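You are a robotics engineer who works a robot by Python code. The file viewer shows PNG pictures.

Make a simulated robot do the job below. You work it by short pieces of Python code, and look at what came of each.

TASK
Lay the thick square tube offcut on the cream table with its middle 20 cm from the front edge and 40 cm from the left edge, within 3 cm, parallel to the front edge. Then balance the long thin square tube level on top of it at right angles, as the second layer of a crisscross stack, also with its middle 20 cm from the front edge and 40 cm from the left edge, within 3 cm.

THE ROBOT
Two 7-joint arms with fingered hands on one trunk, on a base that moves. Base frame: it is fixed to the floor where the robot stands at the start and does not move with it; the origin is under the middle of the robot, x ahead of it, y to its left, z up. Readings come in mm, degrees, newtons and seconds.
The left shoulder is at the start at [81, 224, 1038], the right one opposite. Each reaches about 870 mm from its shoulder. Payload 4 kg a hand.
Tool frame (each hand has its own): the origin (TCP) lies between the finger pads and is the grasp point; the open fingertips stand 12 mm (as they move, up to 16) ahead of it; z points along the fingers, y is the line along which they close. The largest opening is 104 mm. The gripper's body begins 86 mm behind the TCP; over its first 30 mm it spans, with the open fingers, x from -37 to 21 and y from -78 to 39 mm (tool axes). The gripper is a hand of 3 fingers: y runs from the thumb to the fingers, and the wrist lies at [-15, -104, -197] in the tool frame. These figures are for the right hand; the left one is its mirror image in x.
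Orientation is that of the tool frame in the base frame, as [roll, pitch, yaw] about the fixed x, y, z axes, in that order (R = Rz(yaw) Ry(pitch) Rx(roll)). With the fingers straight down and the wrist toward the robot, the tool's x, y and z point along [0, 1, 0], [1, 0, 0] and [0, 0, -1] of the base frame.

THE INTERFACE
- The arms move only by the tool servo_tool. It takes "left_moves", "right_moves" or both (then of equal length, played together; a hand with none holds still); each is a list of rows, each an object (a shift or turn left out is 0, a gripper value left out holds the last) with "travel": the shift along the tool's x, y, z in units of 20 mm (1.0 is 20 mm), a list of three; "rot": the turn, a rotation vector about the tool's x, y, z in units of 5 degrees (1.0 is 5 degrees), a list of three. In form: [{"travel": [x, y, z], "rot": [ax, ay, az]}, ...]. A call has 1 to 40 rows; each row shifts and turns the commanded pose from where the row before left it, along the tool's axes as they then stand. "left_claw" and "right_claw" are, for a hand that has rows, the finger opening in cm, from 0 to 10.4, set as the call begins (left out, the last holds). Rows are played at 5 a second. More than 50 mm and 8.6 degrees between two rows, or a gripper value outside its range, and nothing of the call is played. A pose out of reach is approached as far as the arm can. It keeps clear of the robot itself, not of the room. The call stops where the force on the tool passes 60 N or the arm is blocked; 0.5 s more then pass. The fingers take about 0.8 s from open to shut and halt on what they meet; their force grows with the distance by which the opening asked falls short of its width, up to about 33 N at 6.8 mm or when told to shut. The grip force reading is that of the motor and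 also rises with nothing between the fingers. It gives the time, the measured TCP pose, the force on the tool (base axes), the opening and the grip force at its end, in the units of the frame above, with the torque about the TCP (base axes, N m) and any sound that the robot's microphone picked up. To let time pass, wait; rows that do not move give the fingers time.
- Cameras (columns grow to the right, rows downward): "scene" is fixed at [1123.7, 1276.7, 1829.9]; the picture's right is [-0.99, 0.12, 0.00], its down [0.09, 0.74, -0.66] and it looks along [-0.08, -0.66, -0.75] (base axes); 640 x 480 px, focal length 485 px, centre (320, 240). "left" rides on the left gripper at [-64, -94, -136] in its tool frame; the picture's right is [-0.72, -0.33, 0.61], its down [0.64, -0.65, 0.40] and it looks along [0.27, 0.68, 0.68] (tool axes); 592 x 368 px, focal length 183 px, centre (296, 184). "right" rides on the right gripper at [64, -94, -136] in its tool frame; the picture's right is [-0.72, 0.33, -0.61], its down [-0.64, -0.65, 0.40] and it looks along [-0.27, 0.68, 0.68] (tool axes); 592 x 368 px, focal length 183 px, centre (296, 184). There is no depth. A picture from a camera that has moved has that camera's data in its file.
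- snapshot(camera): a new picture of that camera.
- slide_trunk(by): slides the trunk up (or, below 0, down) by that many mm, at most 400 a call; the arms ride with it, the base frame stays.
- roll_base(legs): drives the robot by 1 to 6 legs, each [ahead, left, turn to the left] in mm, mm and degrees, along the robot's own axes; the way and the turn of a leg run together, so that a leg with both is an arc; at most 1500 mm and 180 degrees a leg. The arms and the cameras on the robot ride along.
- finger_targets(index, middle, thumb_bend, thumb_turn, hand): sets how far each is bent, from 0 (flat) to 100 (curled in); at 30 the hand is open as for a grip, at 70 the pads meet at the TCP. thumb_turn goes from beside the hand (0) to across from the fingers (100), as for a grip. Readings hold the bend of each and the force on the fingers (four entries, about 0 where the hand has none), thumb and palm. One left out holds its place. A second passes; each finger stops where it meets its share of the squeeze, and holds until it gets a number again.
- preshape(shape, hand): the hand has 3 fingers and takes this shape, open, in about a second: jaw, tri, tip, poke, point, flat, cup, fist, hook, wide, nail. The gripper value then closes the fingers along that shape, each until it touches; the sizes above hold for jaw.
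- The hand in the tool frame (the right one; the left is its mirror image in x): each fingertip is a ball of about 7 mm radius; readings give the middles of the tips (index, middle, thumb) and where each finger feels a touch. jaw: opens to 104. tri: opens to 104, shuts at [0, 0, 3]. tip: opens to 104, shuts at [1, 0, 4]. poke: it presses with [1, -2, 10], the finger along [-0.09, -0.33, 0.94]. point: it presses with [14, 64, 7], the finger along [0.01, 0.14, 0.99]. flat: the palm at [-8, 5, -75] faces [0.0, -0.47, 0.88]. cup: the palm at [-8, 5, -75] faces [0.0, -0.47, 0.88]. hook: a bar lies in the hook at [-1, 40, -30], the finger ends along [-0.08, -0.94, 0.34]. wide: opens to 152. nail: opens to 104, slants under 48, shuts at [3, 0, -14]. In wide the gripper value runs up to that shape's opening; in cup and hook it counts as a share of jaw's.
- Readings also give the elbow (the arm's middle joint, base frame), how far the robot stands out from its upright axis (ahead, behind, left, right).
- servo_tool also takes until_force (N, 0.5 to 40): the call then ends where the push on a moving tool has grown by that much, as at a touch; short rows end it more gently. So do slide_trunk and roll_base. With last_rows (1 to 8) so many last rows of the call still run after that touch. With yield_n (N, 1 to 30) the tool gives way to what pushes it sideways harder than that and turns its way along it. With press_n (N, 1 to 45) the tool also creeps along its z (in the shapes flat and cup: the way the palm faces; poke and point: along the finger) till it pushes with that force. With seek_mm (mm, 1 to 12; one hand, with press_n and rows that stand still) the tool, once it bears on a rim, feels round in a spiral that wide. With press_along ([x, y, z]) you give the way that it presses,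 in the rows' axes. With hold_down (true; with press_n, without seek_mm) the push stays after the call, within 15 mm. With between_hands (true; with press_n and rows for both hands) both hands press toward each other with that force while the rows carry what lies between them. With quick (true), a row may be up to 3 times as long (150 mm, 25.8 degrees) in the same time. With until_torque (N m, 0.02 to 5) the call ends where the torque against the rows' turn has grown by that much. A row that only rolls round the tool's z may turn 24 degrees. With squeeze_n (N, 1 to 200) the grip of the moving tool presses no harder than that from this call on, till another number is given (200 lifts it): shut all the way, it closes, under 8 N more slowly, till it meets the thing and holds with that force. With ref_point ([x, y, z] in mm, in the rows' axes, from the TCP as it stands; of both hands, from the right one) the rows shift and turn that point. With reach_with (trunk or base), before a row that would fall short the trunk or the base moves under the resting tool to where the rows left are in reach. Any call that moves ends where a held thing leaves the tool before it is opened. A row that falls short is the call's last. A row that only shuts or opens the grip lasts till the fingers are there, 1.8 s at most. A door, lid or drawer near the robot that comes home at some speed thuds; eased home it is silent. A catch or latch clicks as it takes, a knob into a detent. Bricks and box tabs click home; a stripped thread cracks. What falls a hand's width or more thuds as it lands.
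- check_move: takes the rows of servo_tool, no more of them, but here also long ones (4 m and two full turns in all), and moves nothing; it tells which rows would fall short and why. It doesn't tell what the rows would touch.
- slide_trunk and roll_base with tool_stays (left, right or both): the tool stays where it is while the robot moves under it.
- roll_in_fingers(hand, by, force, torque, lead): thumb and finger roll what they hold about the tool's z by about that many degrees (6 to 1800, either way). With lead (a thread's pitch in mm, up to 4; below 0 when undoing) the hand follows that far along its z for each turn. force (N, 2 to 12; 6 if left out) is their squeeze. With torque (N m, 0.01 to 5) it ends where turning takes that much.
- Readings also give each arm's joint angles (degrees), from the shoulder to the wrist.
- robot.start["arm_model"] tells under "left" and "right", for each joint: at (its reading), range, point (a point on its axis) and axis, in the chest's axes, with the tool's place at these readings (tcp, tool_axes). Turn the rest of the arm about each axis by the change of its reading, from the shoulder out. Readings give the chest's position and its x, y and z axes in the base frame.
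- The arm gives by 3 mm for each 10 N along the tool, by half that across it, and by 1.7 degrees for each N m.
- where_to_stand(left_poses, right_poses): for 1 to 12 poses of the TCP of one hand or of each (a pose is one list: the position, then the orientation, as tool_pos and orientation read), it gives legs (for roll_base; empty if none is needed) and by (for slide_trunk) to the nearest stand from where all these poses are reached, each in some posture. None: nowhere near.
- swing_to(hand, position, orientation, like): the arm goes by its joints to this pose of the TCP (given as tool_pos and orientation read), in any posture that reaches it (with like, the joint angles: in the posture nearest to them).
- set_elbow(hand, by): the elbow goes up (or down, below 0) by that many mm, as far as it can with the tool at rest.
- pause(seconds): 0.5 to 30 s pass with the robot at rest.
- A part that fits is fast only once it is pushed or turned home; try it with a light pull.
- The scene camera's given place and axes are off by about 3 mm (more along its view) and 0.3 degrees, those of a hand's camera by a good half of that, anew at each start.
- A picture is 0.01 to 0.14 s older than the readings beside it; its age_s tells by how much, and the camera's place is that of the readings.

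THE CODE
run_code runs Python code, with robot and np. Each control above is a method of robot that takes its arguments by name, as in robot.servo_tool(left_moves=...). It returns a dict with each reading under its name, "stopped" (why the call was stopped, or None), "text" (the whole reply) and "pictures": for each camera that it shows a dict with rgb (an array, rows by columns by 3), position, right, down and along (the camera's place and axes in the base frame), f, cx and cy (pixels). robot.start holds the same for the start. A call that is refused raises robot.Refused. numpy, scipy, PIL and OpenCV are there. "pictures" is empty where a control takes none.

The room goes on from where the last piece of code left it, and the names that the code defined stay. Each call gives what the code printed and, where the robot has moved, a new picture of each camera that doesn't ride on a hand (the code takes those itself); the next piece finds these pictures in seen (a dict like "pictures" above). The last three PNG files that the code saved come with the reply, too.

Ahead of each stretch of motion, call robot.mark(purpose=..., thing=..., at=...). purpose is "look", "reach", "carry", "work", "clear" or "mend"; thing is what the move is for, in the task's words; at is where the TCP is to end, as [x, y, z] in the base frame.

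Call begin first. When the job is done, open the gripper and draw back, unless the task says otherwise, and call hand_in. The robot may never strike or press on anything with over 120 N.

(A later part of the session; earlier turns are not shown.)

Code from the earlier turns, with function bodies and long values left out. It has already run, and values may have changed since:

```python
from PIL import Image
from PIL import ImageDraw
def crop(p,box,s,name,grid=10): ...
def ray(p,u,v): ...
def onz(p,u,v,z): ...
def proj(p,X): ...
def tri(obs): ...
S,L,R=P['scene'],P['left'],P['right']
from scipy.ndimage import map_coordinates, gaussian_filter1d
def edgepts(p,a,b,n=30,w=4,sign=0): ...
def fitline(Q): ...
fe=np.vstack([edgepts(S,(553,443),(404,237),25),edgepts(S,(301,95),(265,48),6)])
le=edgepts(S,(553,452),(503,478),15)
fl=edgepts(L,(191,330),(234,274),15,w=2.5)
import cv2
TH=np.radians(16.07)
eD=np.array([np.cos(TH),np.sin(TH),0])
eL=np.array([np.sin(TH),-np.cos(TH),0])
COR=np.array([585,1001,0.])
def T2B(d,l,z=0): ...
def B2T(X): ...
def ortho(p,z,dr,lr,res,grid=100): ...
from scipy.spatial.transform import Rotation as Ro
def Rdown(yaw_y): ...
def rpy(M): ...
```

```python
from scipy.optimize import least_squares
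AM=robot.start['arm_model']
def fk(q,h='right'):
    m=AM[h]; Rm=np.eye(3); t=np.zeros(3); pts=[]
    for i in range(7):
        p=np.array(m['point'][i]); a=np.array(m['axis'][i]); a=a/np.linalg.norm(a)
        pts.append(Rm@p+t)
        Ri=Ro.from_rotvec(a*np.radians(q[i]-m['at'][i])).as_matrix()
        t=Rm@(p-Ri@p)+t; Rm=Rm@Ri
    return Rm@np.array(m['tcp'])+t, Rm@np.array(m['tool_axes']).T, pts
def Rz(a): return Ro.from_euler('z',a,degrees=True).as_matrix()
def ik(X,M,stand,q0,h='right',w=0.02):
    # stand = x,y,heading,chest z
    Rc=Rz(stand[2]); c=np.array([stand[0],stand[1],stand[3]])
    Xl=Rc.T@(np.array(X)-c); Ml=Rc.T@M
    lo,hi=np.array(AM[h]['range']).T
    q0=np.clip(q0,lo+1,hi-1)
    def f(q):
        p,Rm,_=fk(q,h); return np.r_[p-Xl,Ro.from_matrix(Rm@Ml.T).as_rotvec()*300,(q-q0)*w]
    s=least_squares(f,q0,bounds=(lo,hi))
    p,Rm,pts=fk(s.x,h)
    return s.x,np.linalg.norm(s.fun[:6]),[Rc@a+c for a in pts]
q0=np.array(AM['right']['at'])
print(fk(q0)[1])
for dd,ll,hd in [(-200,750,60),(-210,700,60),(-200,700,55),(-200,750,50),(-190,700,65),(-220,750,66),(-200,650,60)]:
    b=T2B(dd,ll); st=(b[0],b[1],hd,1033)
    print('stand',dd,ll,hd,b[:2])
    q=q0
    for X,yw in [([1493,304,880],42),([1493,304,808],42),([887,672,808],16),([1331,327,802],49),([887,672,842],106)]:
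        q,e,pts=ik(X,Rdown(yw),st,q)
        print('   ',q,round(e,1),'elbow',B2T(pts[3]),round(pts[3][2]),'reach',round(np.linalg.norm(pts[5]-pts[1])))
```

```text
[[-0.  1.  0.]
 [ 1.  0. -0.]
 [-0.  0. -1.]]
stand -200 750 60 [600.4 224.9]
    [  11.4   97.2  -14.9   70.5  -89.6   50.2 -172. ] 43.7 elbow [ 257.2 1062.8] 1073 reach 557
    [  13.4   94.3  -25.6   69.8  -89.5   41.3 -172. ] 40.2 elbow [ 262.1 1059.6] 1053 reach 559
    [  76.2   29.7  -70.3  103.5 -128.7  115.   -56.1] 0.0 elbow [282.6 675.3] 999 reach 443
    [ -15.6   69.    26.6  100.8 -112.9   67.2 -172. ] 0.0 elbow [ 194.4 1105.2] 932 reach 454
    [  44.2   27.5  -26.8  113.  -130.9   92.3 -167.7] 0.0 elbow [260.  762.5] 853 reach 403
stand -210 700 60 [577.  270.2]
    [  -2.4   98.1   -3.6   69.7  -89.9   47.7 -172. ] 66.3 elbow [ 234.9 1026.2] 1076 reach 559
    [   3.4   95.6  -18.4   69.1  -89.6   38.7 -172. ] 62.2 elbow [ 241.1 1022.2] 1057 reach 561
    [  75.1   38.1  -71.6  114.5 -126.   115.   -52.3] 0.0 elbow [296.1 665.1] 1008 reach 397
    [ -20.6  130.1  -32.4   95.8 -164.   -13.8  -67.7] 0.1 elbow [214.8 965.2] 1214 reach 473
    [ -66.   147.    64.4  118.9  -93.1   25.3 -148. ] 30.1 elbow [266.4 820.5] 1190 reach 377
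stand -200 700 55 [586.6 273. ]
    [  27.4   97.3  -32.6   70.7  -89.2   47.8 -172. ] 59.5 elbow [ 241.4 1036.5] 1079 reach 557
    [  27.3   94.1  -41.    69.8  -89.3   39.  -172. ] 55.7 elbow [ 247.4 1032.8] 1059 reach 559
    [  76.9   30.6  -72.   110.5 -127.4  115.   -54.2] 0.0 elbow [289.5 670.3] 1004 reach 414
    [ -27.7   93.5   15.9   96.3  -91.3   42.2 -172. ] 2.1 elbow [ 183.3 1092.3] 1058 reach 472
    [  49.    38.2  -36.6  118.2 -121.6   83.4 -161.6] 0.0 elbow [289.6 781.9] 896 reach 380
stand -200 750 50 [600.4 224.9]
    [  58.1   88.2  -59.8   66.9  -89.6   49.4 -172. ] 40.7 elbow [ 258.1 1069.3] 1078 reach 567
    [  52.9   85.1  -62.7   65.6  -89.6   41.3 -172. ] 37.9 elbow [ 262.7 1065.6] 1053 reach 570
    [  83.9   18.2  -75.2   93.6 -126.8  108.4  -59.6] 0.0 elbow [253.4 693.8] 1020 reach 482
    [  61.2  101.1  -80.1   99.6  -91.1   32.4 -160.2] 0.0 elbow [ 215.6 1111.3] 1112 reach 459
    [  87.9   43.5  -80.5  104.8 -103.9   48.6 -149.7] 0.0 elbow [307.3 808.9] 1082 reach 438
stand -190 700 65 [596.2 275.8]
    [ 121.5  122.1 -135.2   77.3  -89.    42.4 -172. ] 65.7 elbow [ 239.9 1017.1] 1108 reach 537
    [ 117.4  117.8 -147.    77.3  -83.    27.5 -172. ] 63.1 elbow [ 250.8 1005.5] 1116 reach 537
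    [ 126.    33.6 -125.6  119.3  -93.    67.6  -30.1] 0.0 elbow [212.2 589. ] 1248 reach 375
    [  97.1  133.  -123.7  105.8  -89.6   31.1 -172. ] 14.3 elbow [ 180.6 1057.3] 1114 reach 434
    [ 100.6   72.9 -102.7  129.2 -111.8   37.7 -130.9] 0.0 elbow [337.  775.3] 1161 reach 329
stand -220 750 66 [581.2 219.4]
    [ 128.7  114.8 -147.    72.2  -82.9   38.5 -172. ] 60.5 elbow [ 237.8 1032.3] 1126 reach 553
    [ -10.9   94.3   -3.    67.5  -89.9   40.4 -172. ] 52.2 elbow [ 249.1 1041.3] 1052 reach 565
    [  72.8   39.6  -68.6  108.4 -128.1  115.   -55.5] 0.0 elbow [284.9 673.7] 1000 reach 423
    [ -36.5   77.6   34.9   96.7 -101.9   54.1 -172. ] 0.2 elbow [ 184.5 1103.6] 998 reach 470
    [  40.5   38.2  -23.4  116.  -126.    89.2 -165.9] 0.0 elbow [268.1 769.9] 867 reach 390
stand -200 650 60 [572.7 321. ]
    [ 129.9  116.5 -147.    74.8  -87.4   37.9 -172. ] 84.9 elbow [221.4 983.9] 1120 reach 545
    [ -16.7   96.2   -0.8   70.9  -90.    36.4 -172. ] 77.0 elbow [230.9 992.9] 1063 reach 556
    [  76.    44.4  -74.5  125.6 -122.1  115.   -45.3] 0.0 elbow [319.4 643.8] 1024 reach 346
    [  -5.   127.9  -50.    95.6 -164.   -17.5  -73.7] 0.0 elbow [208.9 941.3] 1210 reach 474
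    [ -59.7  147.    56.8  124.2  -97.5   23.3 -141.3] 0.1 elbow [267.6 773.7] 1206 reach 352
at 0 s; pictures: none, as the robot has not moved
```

```python
def Rg(yaw,tilt=0,pitch=0): return Rdown(yaw)@Ro.from_euler('y',tilt,degrees=True).as_matrix()@Ro.from_euler('x',pitch,degrees=True).as_matrix()
def ikm(X,M,stand,q0,h='right',marg=20):
    Rc=Rz(stand[2]); c=np.array([stand[0],stand[1],stand[3]])
    Xl=Rc.T@(np.array(X)-c); Ml=Rc.T@M
    lo,hi=np.array(AM[h]['range']).T
    def f(q):
        p,Rm,_=fk(q,h); return np.r_[p-Xl,Ro.from_matrix(Rm@Ml.T).as_rotvec()*300,(q-q0)*.004,.05*np.maximum(0,lo+marg-q),.05*np.maximum(0,q-hi+marg)]
    s=least_squares(f,q0,max_nfev=60)
    p,Rm,pts=fk(s.x,h)
    return s.x,np.linalg.norm(s.fun[:6]),[Rc@a+c for a in pts]
print('tilt +15 z axis',Rg(42,15)[:,2])
for dd,ll,hd in [(-200,750,55),(-200,790,50)]:
    b=T2B(dd,ll); st=(b[0],b[1],hd,1033)
    print('stand',dd,ll,hd,b[:2])
    for nm,X,yw in [('pick1',[1493,304,808],42),('place1',[887,672,808],16),('pick2',[1331,327,802],49),('place2',[887,672,842],106)]:
      for t in(-20,-10,0,10,20):
        q,e,pts=ikm(X,Rg(yw,t),st,q0)
        print('   ',nm,t,q,round(e,1),'elbow',B2T(pts[3]),round(pts[3][2]),'reach',round(np.linalg.norm(pts[5]-pts[1])))
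```

```text
tilt +15 z axis [-0.2  0.2 -1. ]
stand -200 750 55 [600.4 224.9]
    pick1 -20 [  83.4   90.6 -111.9   69.5  -93.6   30.9 -165.7] 0.0 elbow [ 281.2 1021.4] 1116 reach 560
    pick1 -10 [  46.    88.8  -57.3   62.5  -89.3   42.6 -181.4] 0.0 elbow [ 274.9 1046.4] 1056 reach 578
    pick1 0 [  33.8   80.6  -28.6   53.   -89.3   53.4 -192. ] 0.1 elbow [ 276.7 1041.6] 1010 reach 599
    pick1 10 [  35.2   73.7  -15.3   41.2  -89.3   62.3 -200.8] 0.1 elbow [ 285.9 1019.6] 988 reach 620
    pick1 20 [  46.4   68.6  -11.3   20.4  -88.6   69.9 -212.2] 0.2 elbow [306.  977.7] 999 reach 641
    place1 -20 [ 108.6   14.1 -104.6   79.6  -89.6   95.6  -65.8] 0.0 elbow [195.7 618.2] 1137 reach 530
    place1 -10 [ 103.5   21.   -97.5   89.7 -100.1   95.4  -56.4] 0.0 elbow [230.9 645.7] 1124 reach 496
    place1 0 [  97.9   26.5  -91.8   98.8 -110.4   95.4  -48.4] 0.0 elbow [258.7 672.5] 1105 reach 462
    place1 10 [  91.7   31.   -87.3  106.8 -121.1   95.4  -41.7] 0.0 elbow [280.2 698.7] 1079 reach 430
    place1 20 [  84.7   34.5  -83.3  113.7 -132.6   95.4  -36.5] 0.0 elbow [295.6 724.8] 1048 reach 400
    pick2 -20 [  64.2  106.4  -85.7  111.4 -126.2   43.2 -135.8] 0.0 elbow [ 225.8 1089.8] 1127 reach 410
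    pick2 -10 [  64.8  108.2  -87.2  107.1 -110.4   34.3 -145.4] 0.0 elbow [ 218.5 1095.3] 1131 reach 428
    pick2 0 [  63.   108.9  -87.1  101.9  -87.6   28.1 -162.1] 0.0 elbow [ 215.4 1097.9] 1132 reach 450
    pick2 10 [  -8.9   82.9    8.4   93.1  -91.1   52.6 -173.2] 0.0 elbow [ 199.9 1127.6] 995 reach 484
    pick2 20 [  -3.7   70.2   16.4   87.1  -90.7   64.5 -179.4] 0.0 elbow [ 197.8 1110.6] 932 reach 505
    place2 -20 [  82.5   44.2  -75.5  116.3 -129.3   68.5 -140.2] 0.0 elbow [315.5 776. ] 1057 reach 388
    place2 -10 [  78.5   46.2  -70.7  113.3 -120.4   63.3 -144.9] 0.0 elbow [320.  793.3] 1042 reach 402
    place2 0 [  74.1   47.2  -65.6  109.5 -110.8   59.9 -150.8] 0.0 elbow [321.9 806.7] 1024 reach 418
    place2 10 [  80.5   51.2  -75.   105.4  -94.4   47.4 -155.2] 0.0 elbow [324.4 815.5] 1060 reach 436
    place2 20 [  66.3   46.7  -57.9  100.2  -90.3   56.6 -163.2] 0.0 elbow [319.7 821.6] 988 reach 456
stand -200 790 50 [611.5 186.5]
    pick1 -20 [  87.7   78.5 -113.8   66.2  -95.4   33.2 -160.1] 0.0 elbow [ 288.6 1042. ] 1114 reach 569
    pick1 -10 [  66.    79.9  -77.8   60.4  -90.7   41.7 -175. ] 0.0 elbow [ 284.1 1067.4] 1064 reach 583
    pick1 0 [  51.7   74.7  -48.7   52.2  -89.6   50.9 -186.1] 0.0 elbow [ 283.3 1068.1] 1019 reach 601
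    pick1 10 [-109.1  156.2   81.5   11.1  -27.9   53.5 -215.3] 7.6 elbow [279.6 977.8] 1030 reach 643
    pick1 20 [  53.8   61.9  -21.    23.8  -88.8   66.4 -206.1] 0.1 elbow [ 300.8 1014.6] 996 reach 639
    place1 -20 [ 108.5   -0.5 -103.5   58.4  -90.    95.7  -76.9] 0.0 elbow [147.7 644.2] 1107 reach 588
    place1 -10 [ 103.1    7.7  -94.4   71.6 -102.3   95.4  -66. ] 0.0 elbow [191.2 671.7] 1100 reach 554
    place1 0 [  97.1   13.9  -87.9   82.6 -113.4   95.3  -57.3] 0.0 elbow [224.4 698.8] 1081 reach 520
    place1 10 [  90.4   18.5  -82.6   92.  -124.6   95.3  -50.5] 0.0 elbow [249.1 725.3] 1054 reach 488
    place1 20 [  82.6   21.9  -77.9   99.8 -136.7   95.2  -45.8] 0.0 elbow [265.5 751.9] 1017 reach 458
    pick2 -20 [  64.3   92.8  -78.2  107.8 -127.3   52.1 -135.9] 0.0 elbow [ 246.7 1121.1] 1095 reach 426
    pick2 -10 [  63.    95.2  -77.4  104.3 -114.7   43.3 -141.9] 0.0 elbow [ 238.2 1130.5] 1099 reach 440
    pick2 0 [  61.2   96.6  -76.9   99.9  -98.1   36.1 -152.2] 0.0 elbow [ 232.6 1136.7] 1101 reach 458
    pick2 10 [  27.3   90.4  -35.    93.6  -87.5   42.8 -165.2] 0.0 elbow [ 224. 1154.] 1043 reach 482
    pick2 20 [  13.9   74.    -6.4   87.1  -89.9   57.9 -172.9] 0.0 elbow [ 214.9 1148.3] 954 reach 505
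    place2 -20 [  86.5   31.7  -76.8  102.9 -127.2   65.  -144.9] 0.0 elbow [288.8 791. ] 1057 reach 446
    place2 -10 [  90.1   35.   -80.7   99.8 -114.5   54.4 -146.1] 0.0 elbow [292.5 802.3] 1080 reach 458
    place2 0 [  87.5   36.5  -78.4   96.  -103.    50.2 -153. ] 0.0 elbow [297.4 813.2] 1069 reach 473
    place2 10 [  83.5   36.7  -74.6   91.4  -91.7   49.1 -161.2] 0.0 elbow [300.6 821. ] 1049 reach 490
    place2 20 [  71.5   32.3  -59.    86.   -90.2   58.6 -168.3] 0.0 elbow [294.1 823.2] 984 reach 509
at 0 s; pictures: none, as the robot has not moved
```

```python
def rect(p,uvs,z):
    Q=np.array([onz(p,*uv,z) for uv in uvs]); c=Q.mean(0)
    a=((Q[3]+Q[2])-(Q[0]+Q[1]))/2; w=((Q[1]+Q[2])-(Q[0]+Q[3]))/2
    return c,np.linalg.norm(a),np.linalg.norm(w),np.degrees(np.arctan2(a[1],a[0]))-90,Q
print(rect(S,[(128.6,226),(140.2,218.3),(165.8,238),(154.5,246.2)],819))
print(rect(S,[(177.2,224.2),(183.2,218.9),(235.9,248.8),(229.8,254.3)],803))
from scipy.spatial.transform import Slerp
def pose(r,h='right'): return np.array(r[h+'_tool_pos'],float),Ro.from_euler('xyz',r[h+'_orientation'],degrees=True).as_matrix()
def rows_from(p0,poses):
    X,M=p0; rows=[]
    for X2,M2 in poses:
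        rows.append({'travel':[float(v) for v in M.T@(np.array(X2)-X)/20],'rot':[float(v) for v in np.degrees(Ro.from_matrix(M.T@M2).as_rotvec())/5]})
        X,M=np.array(X2,float),M2
    return rows
def emul(X,M,st,cur=(-1.7,2.2,0.3)):
    Rr=Rz(cur[2]-st[2]); return Rr@(np.array(X,float)-[st[0],st[1],0])+[cur[0],cur[1],0],Rr@M
r0=robot.start
for dd,ll,hd in [(-205,780,50),(-220,770,52),(-220,750,55)]:
    b=T2B(dd,ll); st=(b[0],b[1],hd)
    t1,t2=-22,-8
    path=[([1400,370,930],Rg(44,-15)),([1493,304,880],Rg(42,t1)),([1493,304,805],Rg(42,t1)),([1493,304,880],Rg(42,t1)),([887,672,880],Rg(16,t1)),([887,672,805],Rg(16,t1)),([887,672,890],Rg(16,t1)),
      ([1331,327,870],Rg(49,t2)),([1331,327,800],Rg(49,t2)),([1331,327,890],Rg(49,t2)),([887,672,900],Rg(106,t2)),([887,672,838],Rg(106,t2)),([887,672,950],Rg(106,t2))]
    r=robot.check_move(right_moves=rows_from(pose(r0),[emul(X,M,st) for X,M in path]))
    print(dd,ll,hd,r['text'])
```

```text
(array([1493.9,  303.5,  819. ]), np.float64(118.18235516498369), np.float64(39.368511845901295), np.float64(42.874908615993206), array([[1548.7,  273.7,  819. ],
       [1519.5,  246.7,  819. ],
       [1439.6,  333.4,  819. ],
       [1467.8,  360.2,  819. ]]))
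(array([1332.3,  325.3,  803. ]), np.float64(202.62676015449188), np.float64(24.882713649699745), np.float64(48.565849143956825), array([[1416.2,  268. ,  803. ],
       [1400.3,  248.5,  803. ],
       [1247.9,  383.4,  803. ],
       [1264.8,  401.2,  803. ]]))
-205 780 50 every row is in reach
right fingertips at the last pose, as now bent (base frame): [[572.0, 145.0, 947.0], [587.0, 137.0, 949.0], [512.0, 45.0, 949.0]]
-220 770 52 every row is in reach
right fingertips at the last pose, as now bent (base frame): [[583.0, 108.0, 947.0], [597.0, 99.0, 949.0], [520.0, 10.0, 949.0]]
-220 750 55 right hand would fall short: row 2 (row 2: joint 7 at its end (1 is at the shoulder); short by 8.0 mm and 0.0 degrees; another posture of the arm reaches the last pose; with reach_with the robot looks for a place from which the rows are in reach)
right fingertips at the last pose, as now bent (base frame): [[576.0, 62.0, 947.0], [589.0, 52.0, 949.0], [507.0, -33.0, 949.0]]
at 0 s; pictures: scene
```

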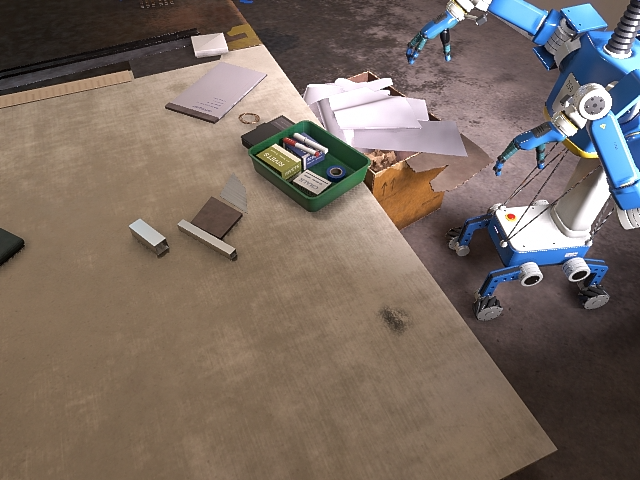

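```python
def mkpath(t1,t2):
    return [([1400,370,930],Rg(44,-15)),([1493,304,880],Rg(43,t1)),([1493,304,800],Rg(43,t1)),([1493,304,880],Rg(43,t1)),([887,672,880],Rg(16,t1)),([887,672,800],Rg(16,t1)),([887,672,890],Rg(16,t1)),
      ([1331,327,870],Rg(49,t2)),([1331,327,795],Rg(49,t2)),([1331,327,890],Rg(49,t2)),([887,672,900],Rg(106,t2)),([887,672,835],Rg(106,t2)),([887,672,950],Rg(106,t2))]
for dd,ll,hd in [(-212,775,50),(-225,760,50),(-225,775,48),(-200,790,48)]:
    b=T2B(dd,ll); st=(b[0],b[1],hd)
    r=robot.check_move(right_moves=rows_from(pose(r0),[emul(X,M,st) for X,M in mkpath(-24,-8)]))
    print(dd,ll,hd,r['text'].split('\n')[0])
STAND=T2B(-212,775); print(STAND)
robot.mark(purpose='reach',thing='thick square tube offcut',at=[1050,605,1079])
r=robot.roll_base(legs=[[320,40,25]])
print(r['text'])
```

```text
-212 775 50 every row is in reach
-225 760 50 right hand would fall short: row 2, 4 (row 2: joint 7 at its end (1 is at the shoulder); short by 4.0 mm and 0.0 degrees; another posture of the arm reaches the last pose; with reach_with the robot looks for a place from which the rows are in reach)
-225 775 48 every row is in reach
-200 790 48 every row is in reach
[595.8 197.6   0. ]
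t: 2.8
left_tool_pos: [580.7, 650.8, 1015.3]
left_orientation: [-179.9, 0.1, 114.9]
left_force: [-0.7, 0.1, 0.0]
left_ft_torque: [0.0, 0.01, 0.01]
left_width: 103.5
left_finger_force: 0.0
left_shape: jaw
left_bend: [30.0, 30.0, 30.0, 97.0]
left_finger forces: [0.1, 0.0, 0.0, 0.1, 0.1, 0.0]
left_fingertips: [[-6.5, 58.0, 3.1], [10.4, 58.8, 4.4], [0.0, -59.0, 1.4]]
left_joint angles: [31.5, 69.1, 15.7, 117.7, 71.7, -108.1, 29.0]
left_elbow: [272.6, 661.0, 972.2]
right_tool_pos: [884.5, 285.1, 1078.8]
right_orientation: [-179.9, 0.2, 115.0]
right_force: [0.7, 0.9, -0.4]
right_ft_torque: [-0.02, -0.01, 0.0]
right_width: 103.6
right_finger_force: 0.0
right_shape: jaw
right_bend: [30.0, 30.0, 30.0, 97.0]
right_finger forces: [0.1, 0.1, 0.0, 0.0, 0.1, 0.1]
right_fingertips: [[6.2, 58.2, 3.3], [-11.1, 58.9, 4.0], [-0.2, -59.5, 2.7]]
right_joint angles: [97.8, 53.5, -57.7, 94.6, -104.7, 93.5, -119.8]
right_elbow: [779.7, -70.1, 1160.4]
trunk travel left (down, up): [-450.0, 490.0]
robot x, y, heading: [301.5, 103.6, 24.8]
stands out: [681.0, 332.0, 593.0, 435.0]
chest position: [301.2, 110.4, 1033.1]
chest axes: [[0.9067, 0.4218, -0.0021], [-0.4218, 0.9067, -0.0011], [0.0015, 0.0019, 1.0]]
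at 3 s; pictures: scene
```

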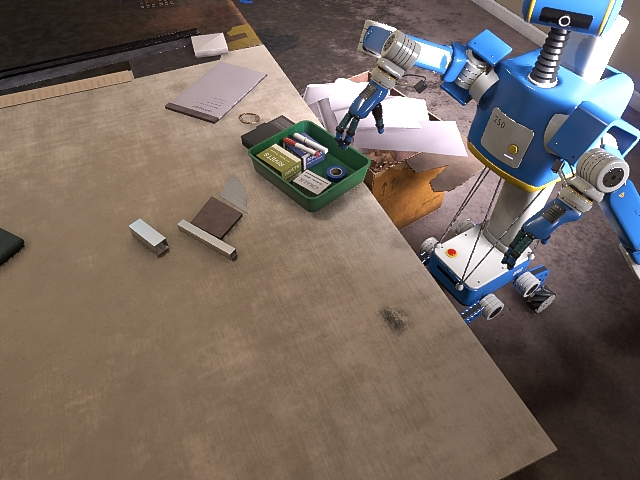

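```python
r1=r
def snap(c,name=None,s=2):
    p=robot.snapshot(camera=c)['pictures'][c]
    if name:
        im=Image.fromarray(p['rgb']); im.resize((im.width*s,im.height*s),Image.LANCZOS).save(name)
    return p
L1=snap('left','a.png');R1=snap('right','b.png');S1=seen['scene']
crop(S1,(420,100,600,330),5,'c.png',10)
for z in (760,780,800,820,840):
    print(z,[Rz(-24.8)@(onz(S1,*uv,z)-[301.5,103.6,0]) for uv in [(472,152),(480,162),(520,187),(533,191)]])
```

```text
760 [array([  72.6, -146.6,  760. ]), array([ 87.6, -92. , 760. ]), array([ 67.2,  69.4, 760. ]), array([ 46., 105., 760.])]
780 [array([  94.4, -130.4,  780. ]), array([109.1, -76.8, 780. ]), array([ 89.1,  81.5, 780. ]), array([ 68.3, 116.5, 780. ])]
800 [array([ 116.2, -114.2,  800. ]), array([130.6, -61.6, 800. ]), array([110.9,  93.7, 800. ]), array([ 90.6, 128. , 800. ])]
820 [array([138., -98., 820.]), array([152.1, -46.5, 820. ]), array([132.8, 105.9, 820. ]), array([112.9, 139.5, 820. ])]
840 [array([159.8, -81.8, 840. ]), array([173.6, -31.3, 840. ]), array([154.7, 118. , 840. ]), array([135.2, 151. , 840. ])]
at 3 s; pictures: a.png, b.png, c.png
```

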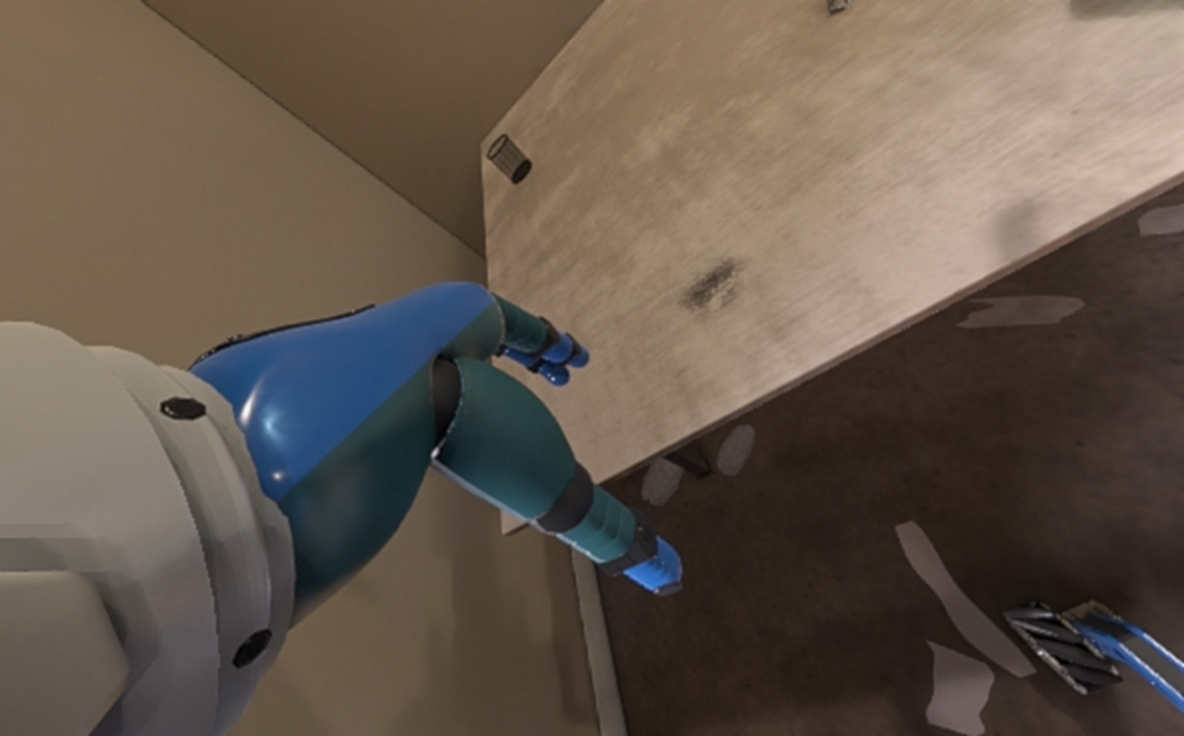

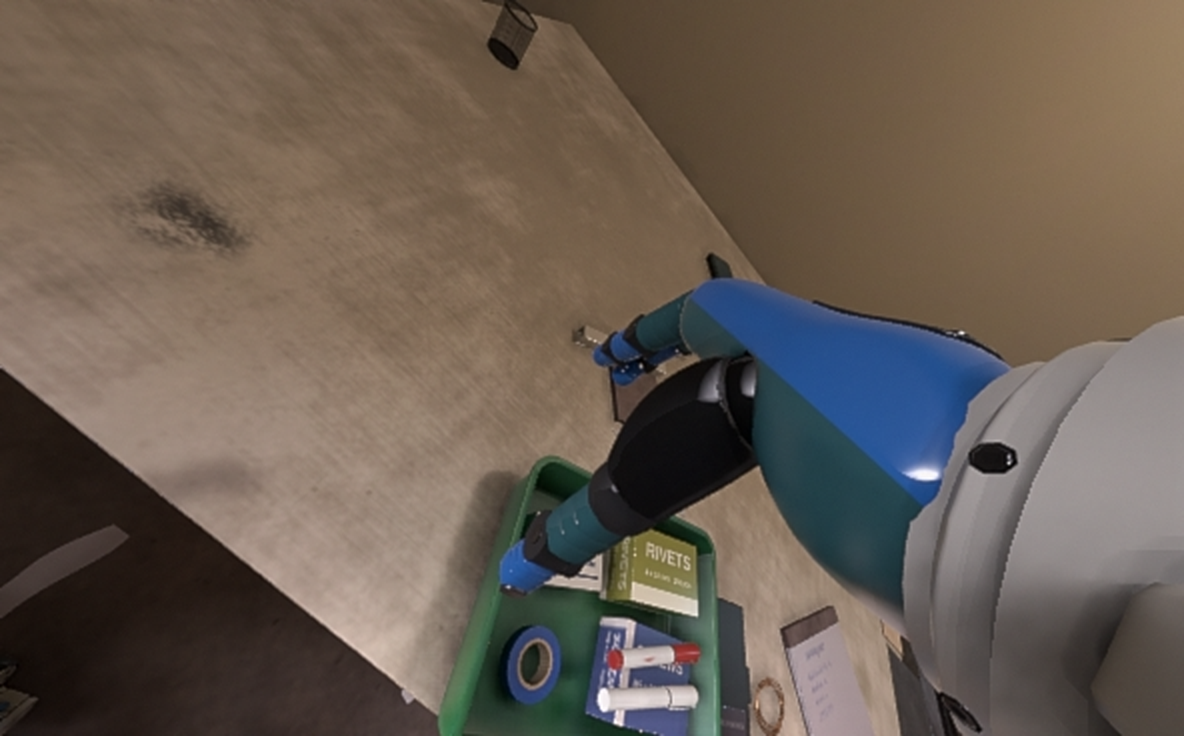

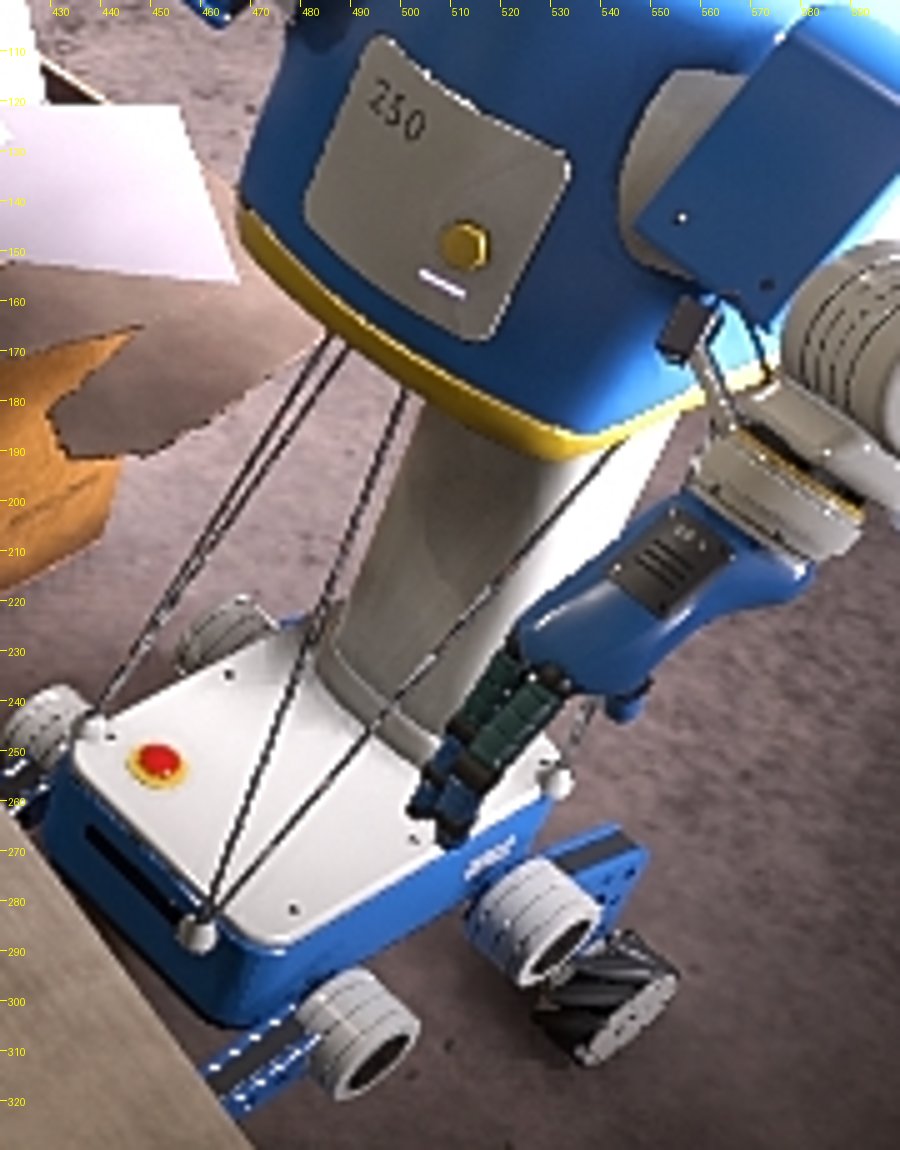

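```python
def arcleg(cur,tgt):
    th=tgt[2]-cur[2]; D=Rz(-cur[2]-th/2)@np.array([tgt[0]-cur[0],tgt[1]-cur[1],0]); a=np.radians(th)/2
    k=a/np.sin(a) if abs(a)>1e-6 else 1
    return [float(D[0]*k),float(D[1]*k),float(th)]
tg=T2B(-208,778)
leg=arcleg(r1['robot x, y, heading'],(tg[0],tg[1],49.5)); print(leg)
r=robot.roll_base(legs=[leg]); r2=r
print(r['text']); print(B2T(r['robot x, y, heading']))
L2=snap('left','a.png');R2=snap('right','b.png')
```

```text
[296.2934059440006, -107.88501336634508, 24.7]
t: 5.5
left_tool_pos: [634.9, 817.3, 1015.8]
left_orientation: [-179.8, 0.1, 139.8]
left_force: [0.1, 1.2, -1.2]
left_ft_torque: [-0.01, 0.01, -0.01]
left_width: 103.5
left_finger_force: 0.0
left_shape: jaw
left_bend: [30.0, 30.0, 30.0, 97.0]
left_finger forces: [0.0, 0.0, 0.0, 0.0, 0.1, 0.0]
left_fingertips: [[-6.5, 58.0, 3.1], [10.4, 58.8, 4.4], [0.0, -59.0, 1.4]]
left_joint angles: [31.5, 69.1, 15.7, 117.7, 71.7, -108.1, 29.0]
left_elbow: [350.9, 694.3, 971.6]
right_tool_pos: [1064.0, 612.7, 1079.4]
right_orientation: [-179.9, 0.2, 139.6]
right_force: [0.1, 0.1, 0.1]
right_ft_torque: [-0.01, 0.04, -0.01]
right_width: 103.6
right_finger_force: 0.0
right_shape: jaw
right_bend: [30.0, 30.0, 30.0, 97.0]
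right_finger forces: [0.0, 0.0, 0.0, 0.0, 0.1, 0.0]
right_fingertips: [[6.2, 58.2, 3.3], [-11.1, 58.9, 4.0], [-0.2, -59.5, 2.7]]
right_joint angles: [97.8, 53.5, -57.7, 94.6, -104.7, 93.5, -119.8]
right_elbow: [1116.2, 245.4, 1159.5]
trunk travel left (down, up): [-450.0, 490.0]
robot x, y, heading: [608.1, 204.0, 49.7]
stands out: [681.0, 338.0, 593.0, 435.0]
chest position: [608.1, 207.8, 1034.0]
chest axes: [[0.6473, 0.7623, -0.0021], [-0.7623, 0.6472, -0.0011], [0.0005, 0.0023, 1.0]]
[-198.4  772.3]
at 6 s; pictures: scene, a.png, b.png
```

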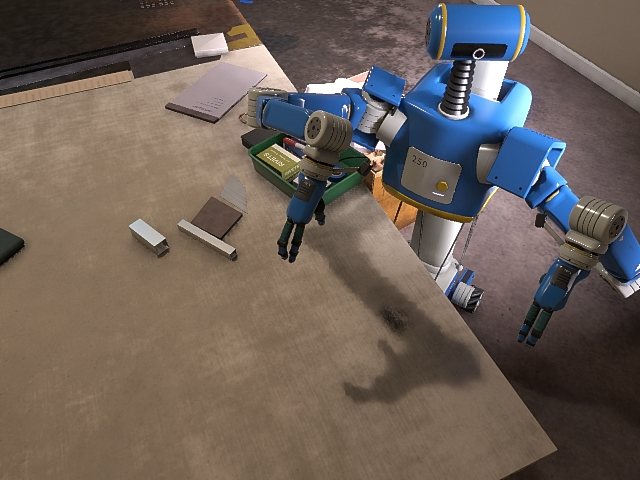

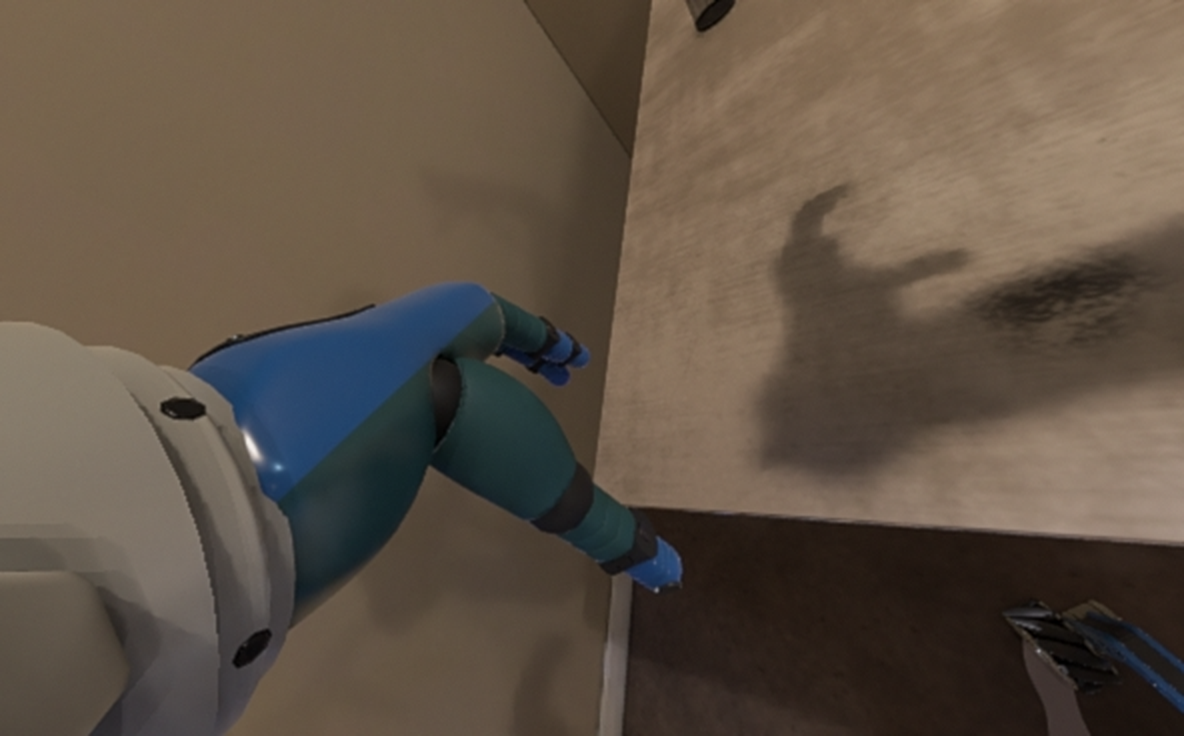

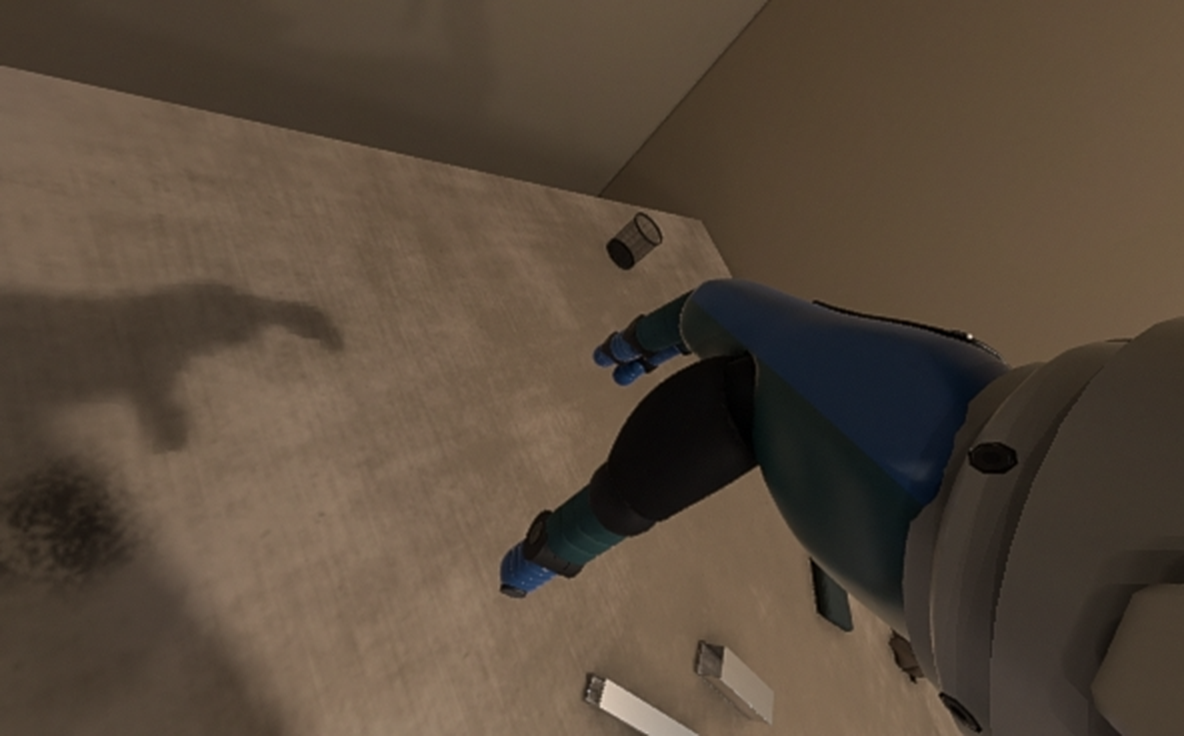

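```python
for nm,p,a,b in [('L2 front',L2,(335,254.5),(585,273)),('L2 left',L2,(324,10),(298.5,225)),('R2 left',R2,(5,34),(295,97.5)),('R1 front',R1,(5,187),(195,338)),('L1 front',L1,(305,240),(585,88)),('L1 left',L1,(241.5,80),(244,140))]:
    e=edgepts(p,a,b,7,w=2.5); Q=np.array([B2T(onz(p,*q,779.5)) for q in e]); print(nm,Q.T)
def smooth_path(p0,wps,step=38,ang=6.5,r_blend=40,ease=True,vend=0.35):
    # polyline through poses with rounded corners, resampled with eased speed
    pts=[np.array(p0[0],float)]+[np.array(w[0],float) for w in wps]; Ms=[p0[1]]+[w[1] for w in wps]
    seg=[max(np.linalg.norm(pts[i+1]-pts[i]),np.degrees(Ro.from_matrix(Ms[i].T@Ms[i+1]).magnitude())*step/ang,1e-3) for i in range(len(wps))]
    s=np.r_[0,np.cumsum(seg)]; N=int(s[-1])+2; u=np.linspace(0,s[-1],N)
    X=np.array([np.interp(u,s,[p[k] for p in pts]) for k in range(3)]).T
    rv=Ro.from_matrix(Ms[0]).inv()*Slerp(s,Ro.from_matrix(np.array(Ms)))(u); V=rv.as_rotvec()
    Y=np.c_[X,V]
    if r_blend and len(wps)>1:
        w=min(int(r_blend),N-2); Z=np.vstack([2*Y[0]-Y[w:0:-1],Y,2*Y[-1]-Y[-2:-w-2:-1]])
        k=np.ones(2*w+1)/(2*w+1); Y=np.array([np.convolve(Z[:,j],k,'valid') for j in range(6)]).T
    for n in range(2,60):
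        x=(np.arange(n)+.5)/n; v=vend+(1-vend)*np.sin(np.pi*x)**.7 if ease else np.ones(n)
        ds=v/v.sum()*s[-1]
        if ds.max()<=step: break
    uu=np.cumsum(ds); out=[]
    for a in uu:
        y=np.array([np.interp(a,u,Y[:,j]) for j in range(6)]); out.append((y[:3],Ms[0]@Ro.from_rotvec(y[3:]).as_matrix()))
    return out
def show(r,h='right'):
    print('stopped:',r['stopped'])
    for k in ['tool_pos','orientation','force','ft_torque','width','finger_force','finger forces','fingertips','joint angles','elbow']: print(' ',k,r[h+'_'+k])
    print('  chest',r['chest position'],[l for l in r['text'].split('\n') if ':' not in l or 'sound' in l or 'touch' in l])
T1=-24; M1=Rg(42.9,T1); C1=np.array([1493.5,303.8,800.])
pre=C1-M1[:,2]*75
path=smooth_path(pose(r2),[(pre-M1[:,2]*60,Rg(43.5,-21)),(pre,M1)],step=45)
rows=rows_from(pose(r2),path); print(len(rows),pre)
c=robot.check_move(right_moves=rows); print(c['text'])
if 'every row is in reach' in c['text']:
    robot.mark(purpose='reach',thing='thick square tube offcut',at=[float(v) for v in C1])
    r=robot.servo_tool(right_moves=rows,right_claw=7.0); r3=r; show(r)
    R3=snap('right','b.png')
```

```text
L2 front [[ -5.2  -6.9  -7.5  -7.4  -7.4  -7.6  -7.7]
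 [104.4 188.1 252.5 303.7 345.2 379.6 408.5]]
L2 left [[1187.   867.3  625.6  436.9  287.   163.5   60.7]
 [  -2.7   -3.7   -3.4   -2.4   -3.5   -3.    -2.5]]
R2 left [[176.5 229.9 297.2 384.9 504.6 676.6 944.9]
 [ -0.6  -1.1  -1.1  -0.5  -0.8  -0.8  -0.1]]
R1 front [[ -9.7  -9.6  -9.6  -9.5  -9.4  -9.4  -9.4]
 [495.  545.6 599.6 657.1 718.7 784.8 855.8]]
L1 front [[ -4.7  -5.2  -5.5  -5.6  -5.7  -5.8  -5.8]
 [189.1 320.2 425.7 512.4 585.  646.6 699.6]]
L1 left [[1382.7 1206.  1046.9  918.   799.6  698.9  610.6]
 [  -6.2   -9.4   -6.5   -9.2   -6.7   -6.8   -7.6]]
16 [1472.7  326.1  868.5]
every row is in reach
right fingertips at the last pose, as now bent (base frame): [[1514.0, 368.0, 863.0], [1525.0, 357.0, 869.0], [1432.0, 284.0, 867.0]]
stopped: None
  tool_pos [1475.9, 324.2, 867.7]
  orientation [-180.0, 24.1, 132.9]
  force [0.1, -0.4, -0.4]
  ft_torque [-0.05, -0.01, 0.02]
  width 70.4
  finger_force 0.1
  finger forces [0.0, 0.0, 0.0, 0.1, 0.0, 0.0]
  fingertips [[6.2, 42.0, 3.6], [-11.9, 42.3, 3.5], [1.0, -42.8, 3.3]]
  joint angles [63.8, 83.4, -65.2, 75.0, -115.9, 55.3, -164.2]
  elbow [1145.5, 51.8, 1076.1]
  chest [610.6, 208.4, 1033.2] []
at 10 s; pictures: scene, b.png
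```

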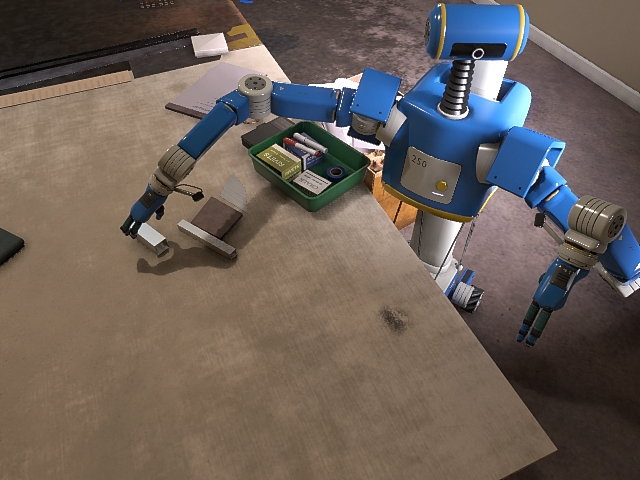

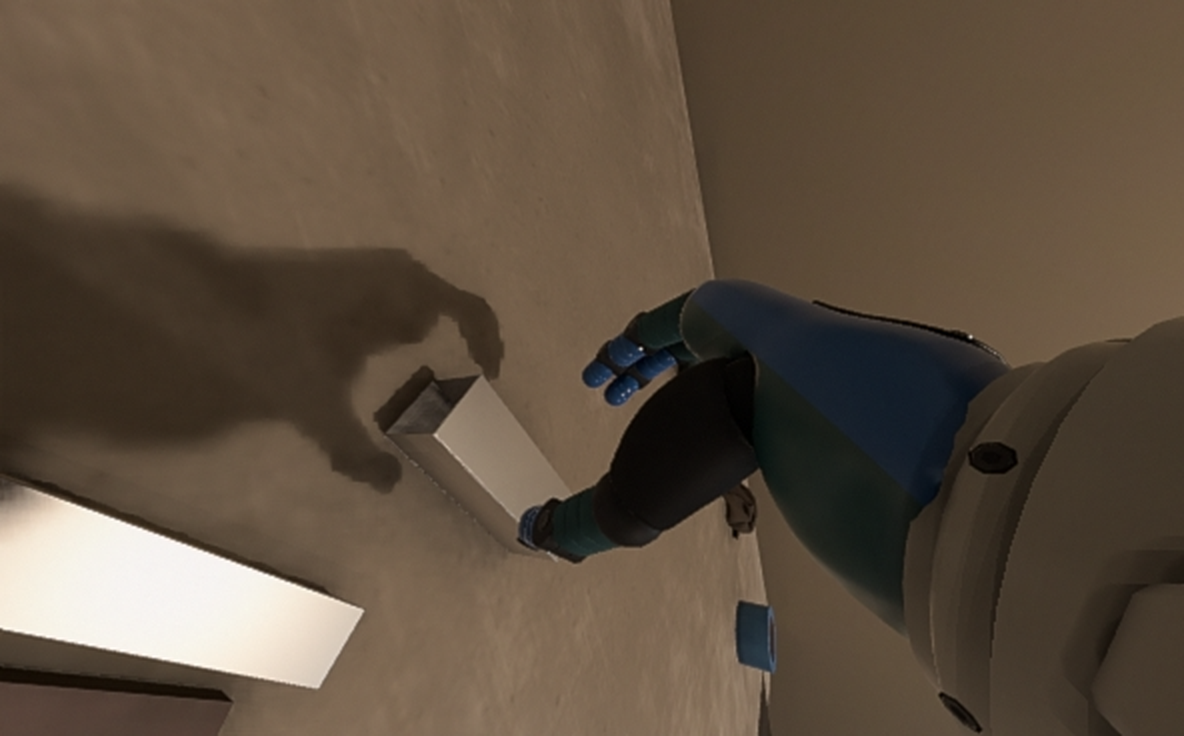

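```python
crop(R3,(180,175,300,290),9,'a.png'); crop(R3,(0,225,200,368),6,'b.png'); crop(R2,(280,305,400,368),10,'c.png')
print(R3['position'])
```

```text
[1326.8  342.9  964.5]
at 10 s; pictures: a.png, b.png, c.png
```

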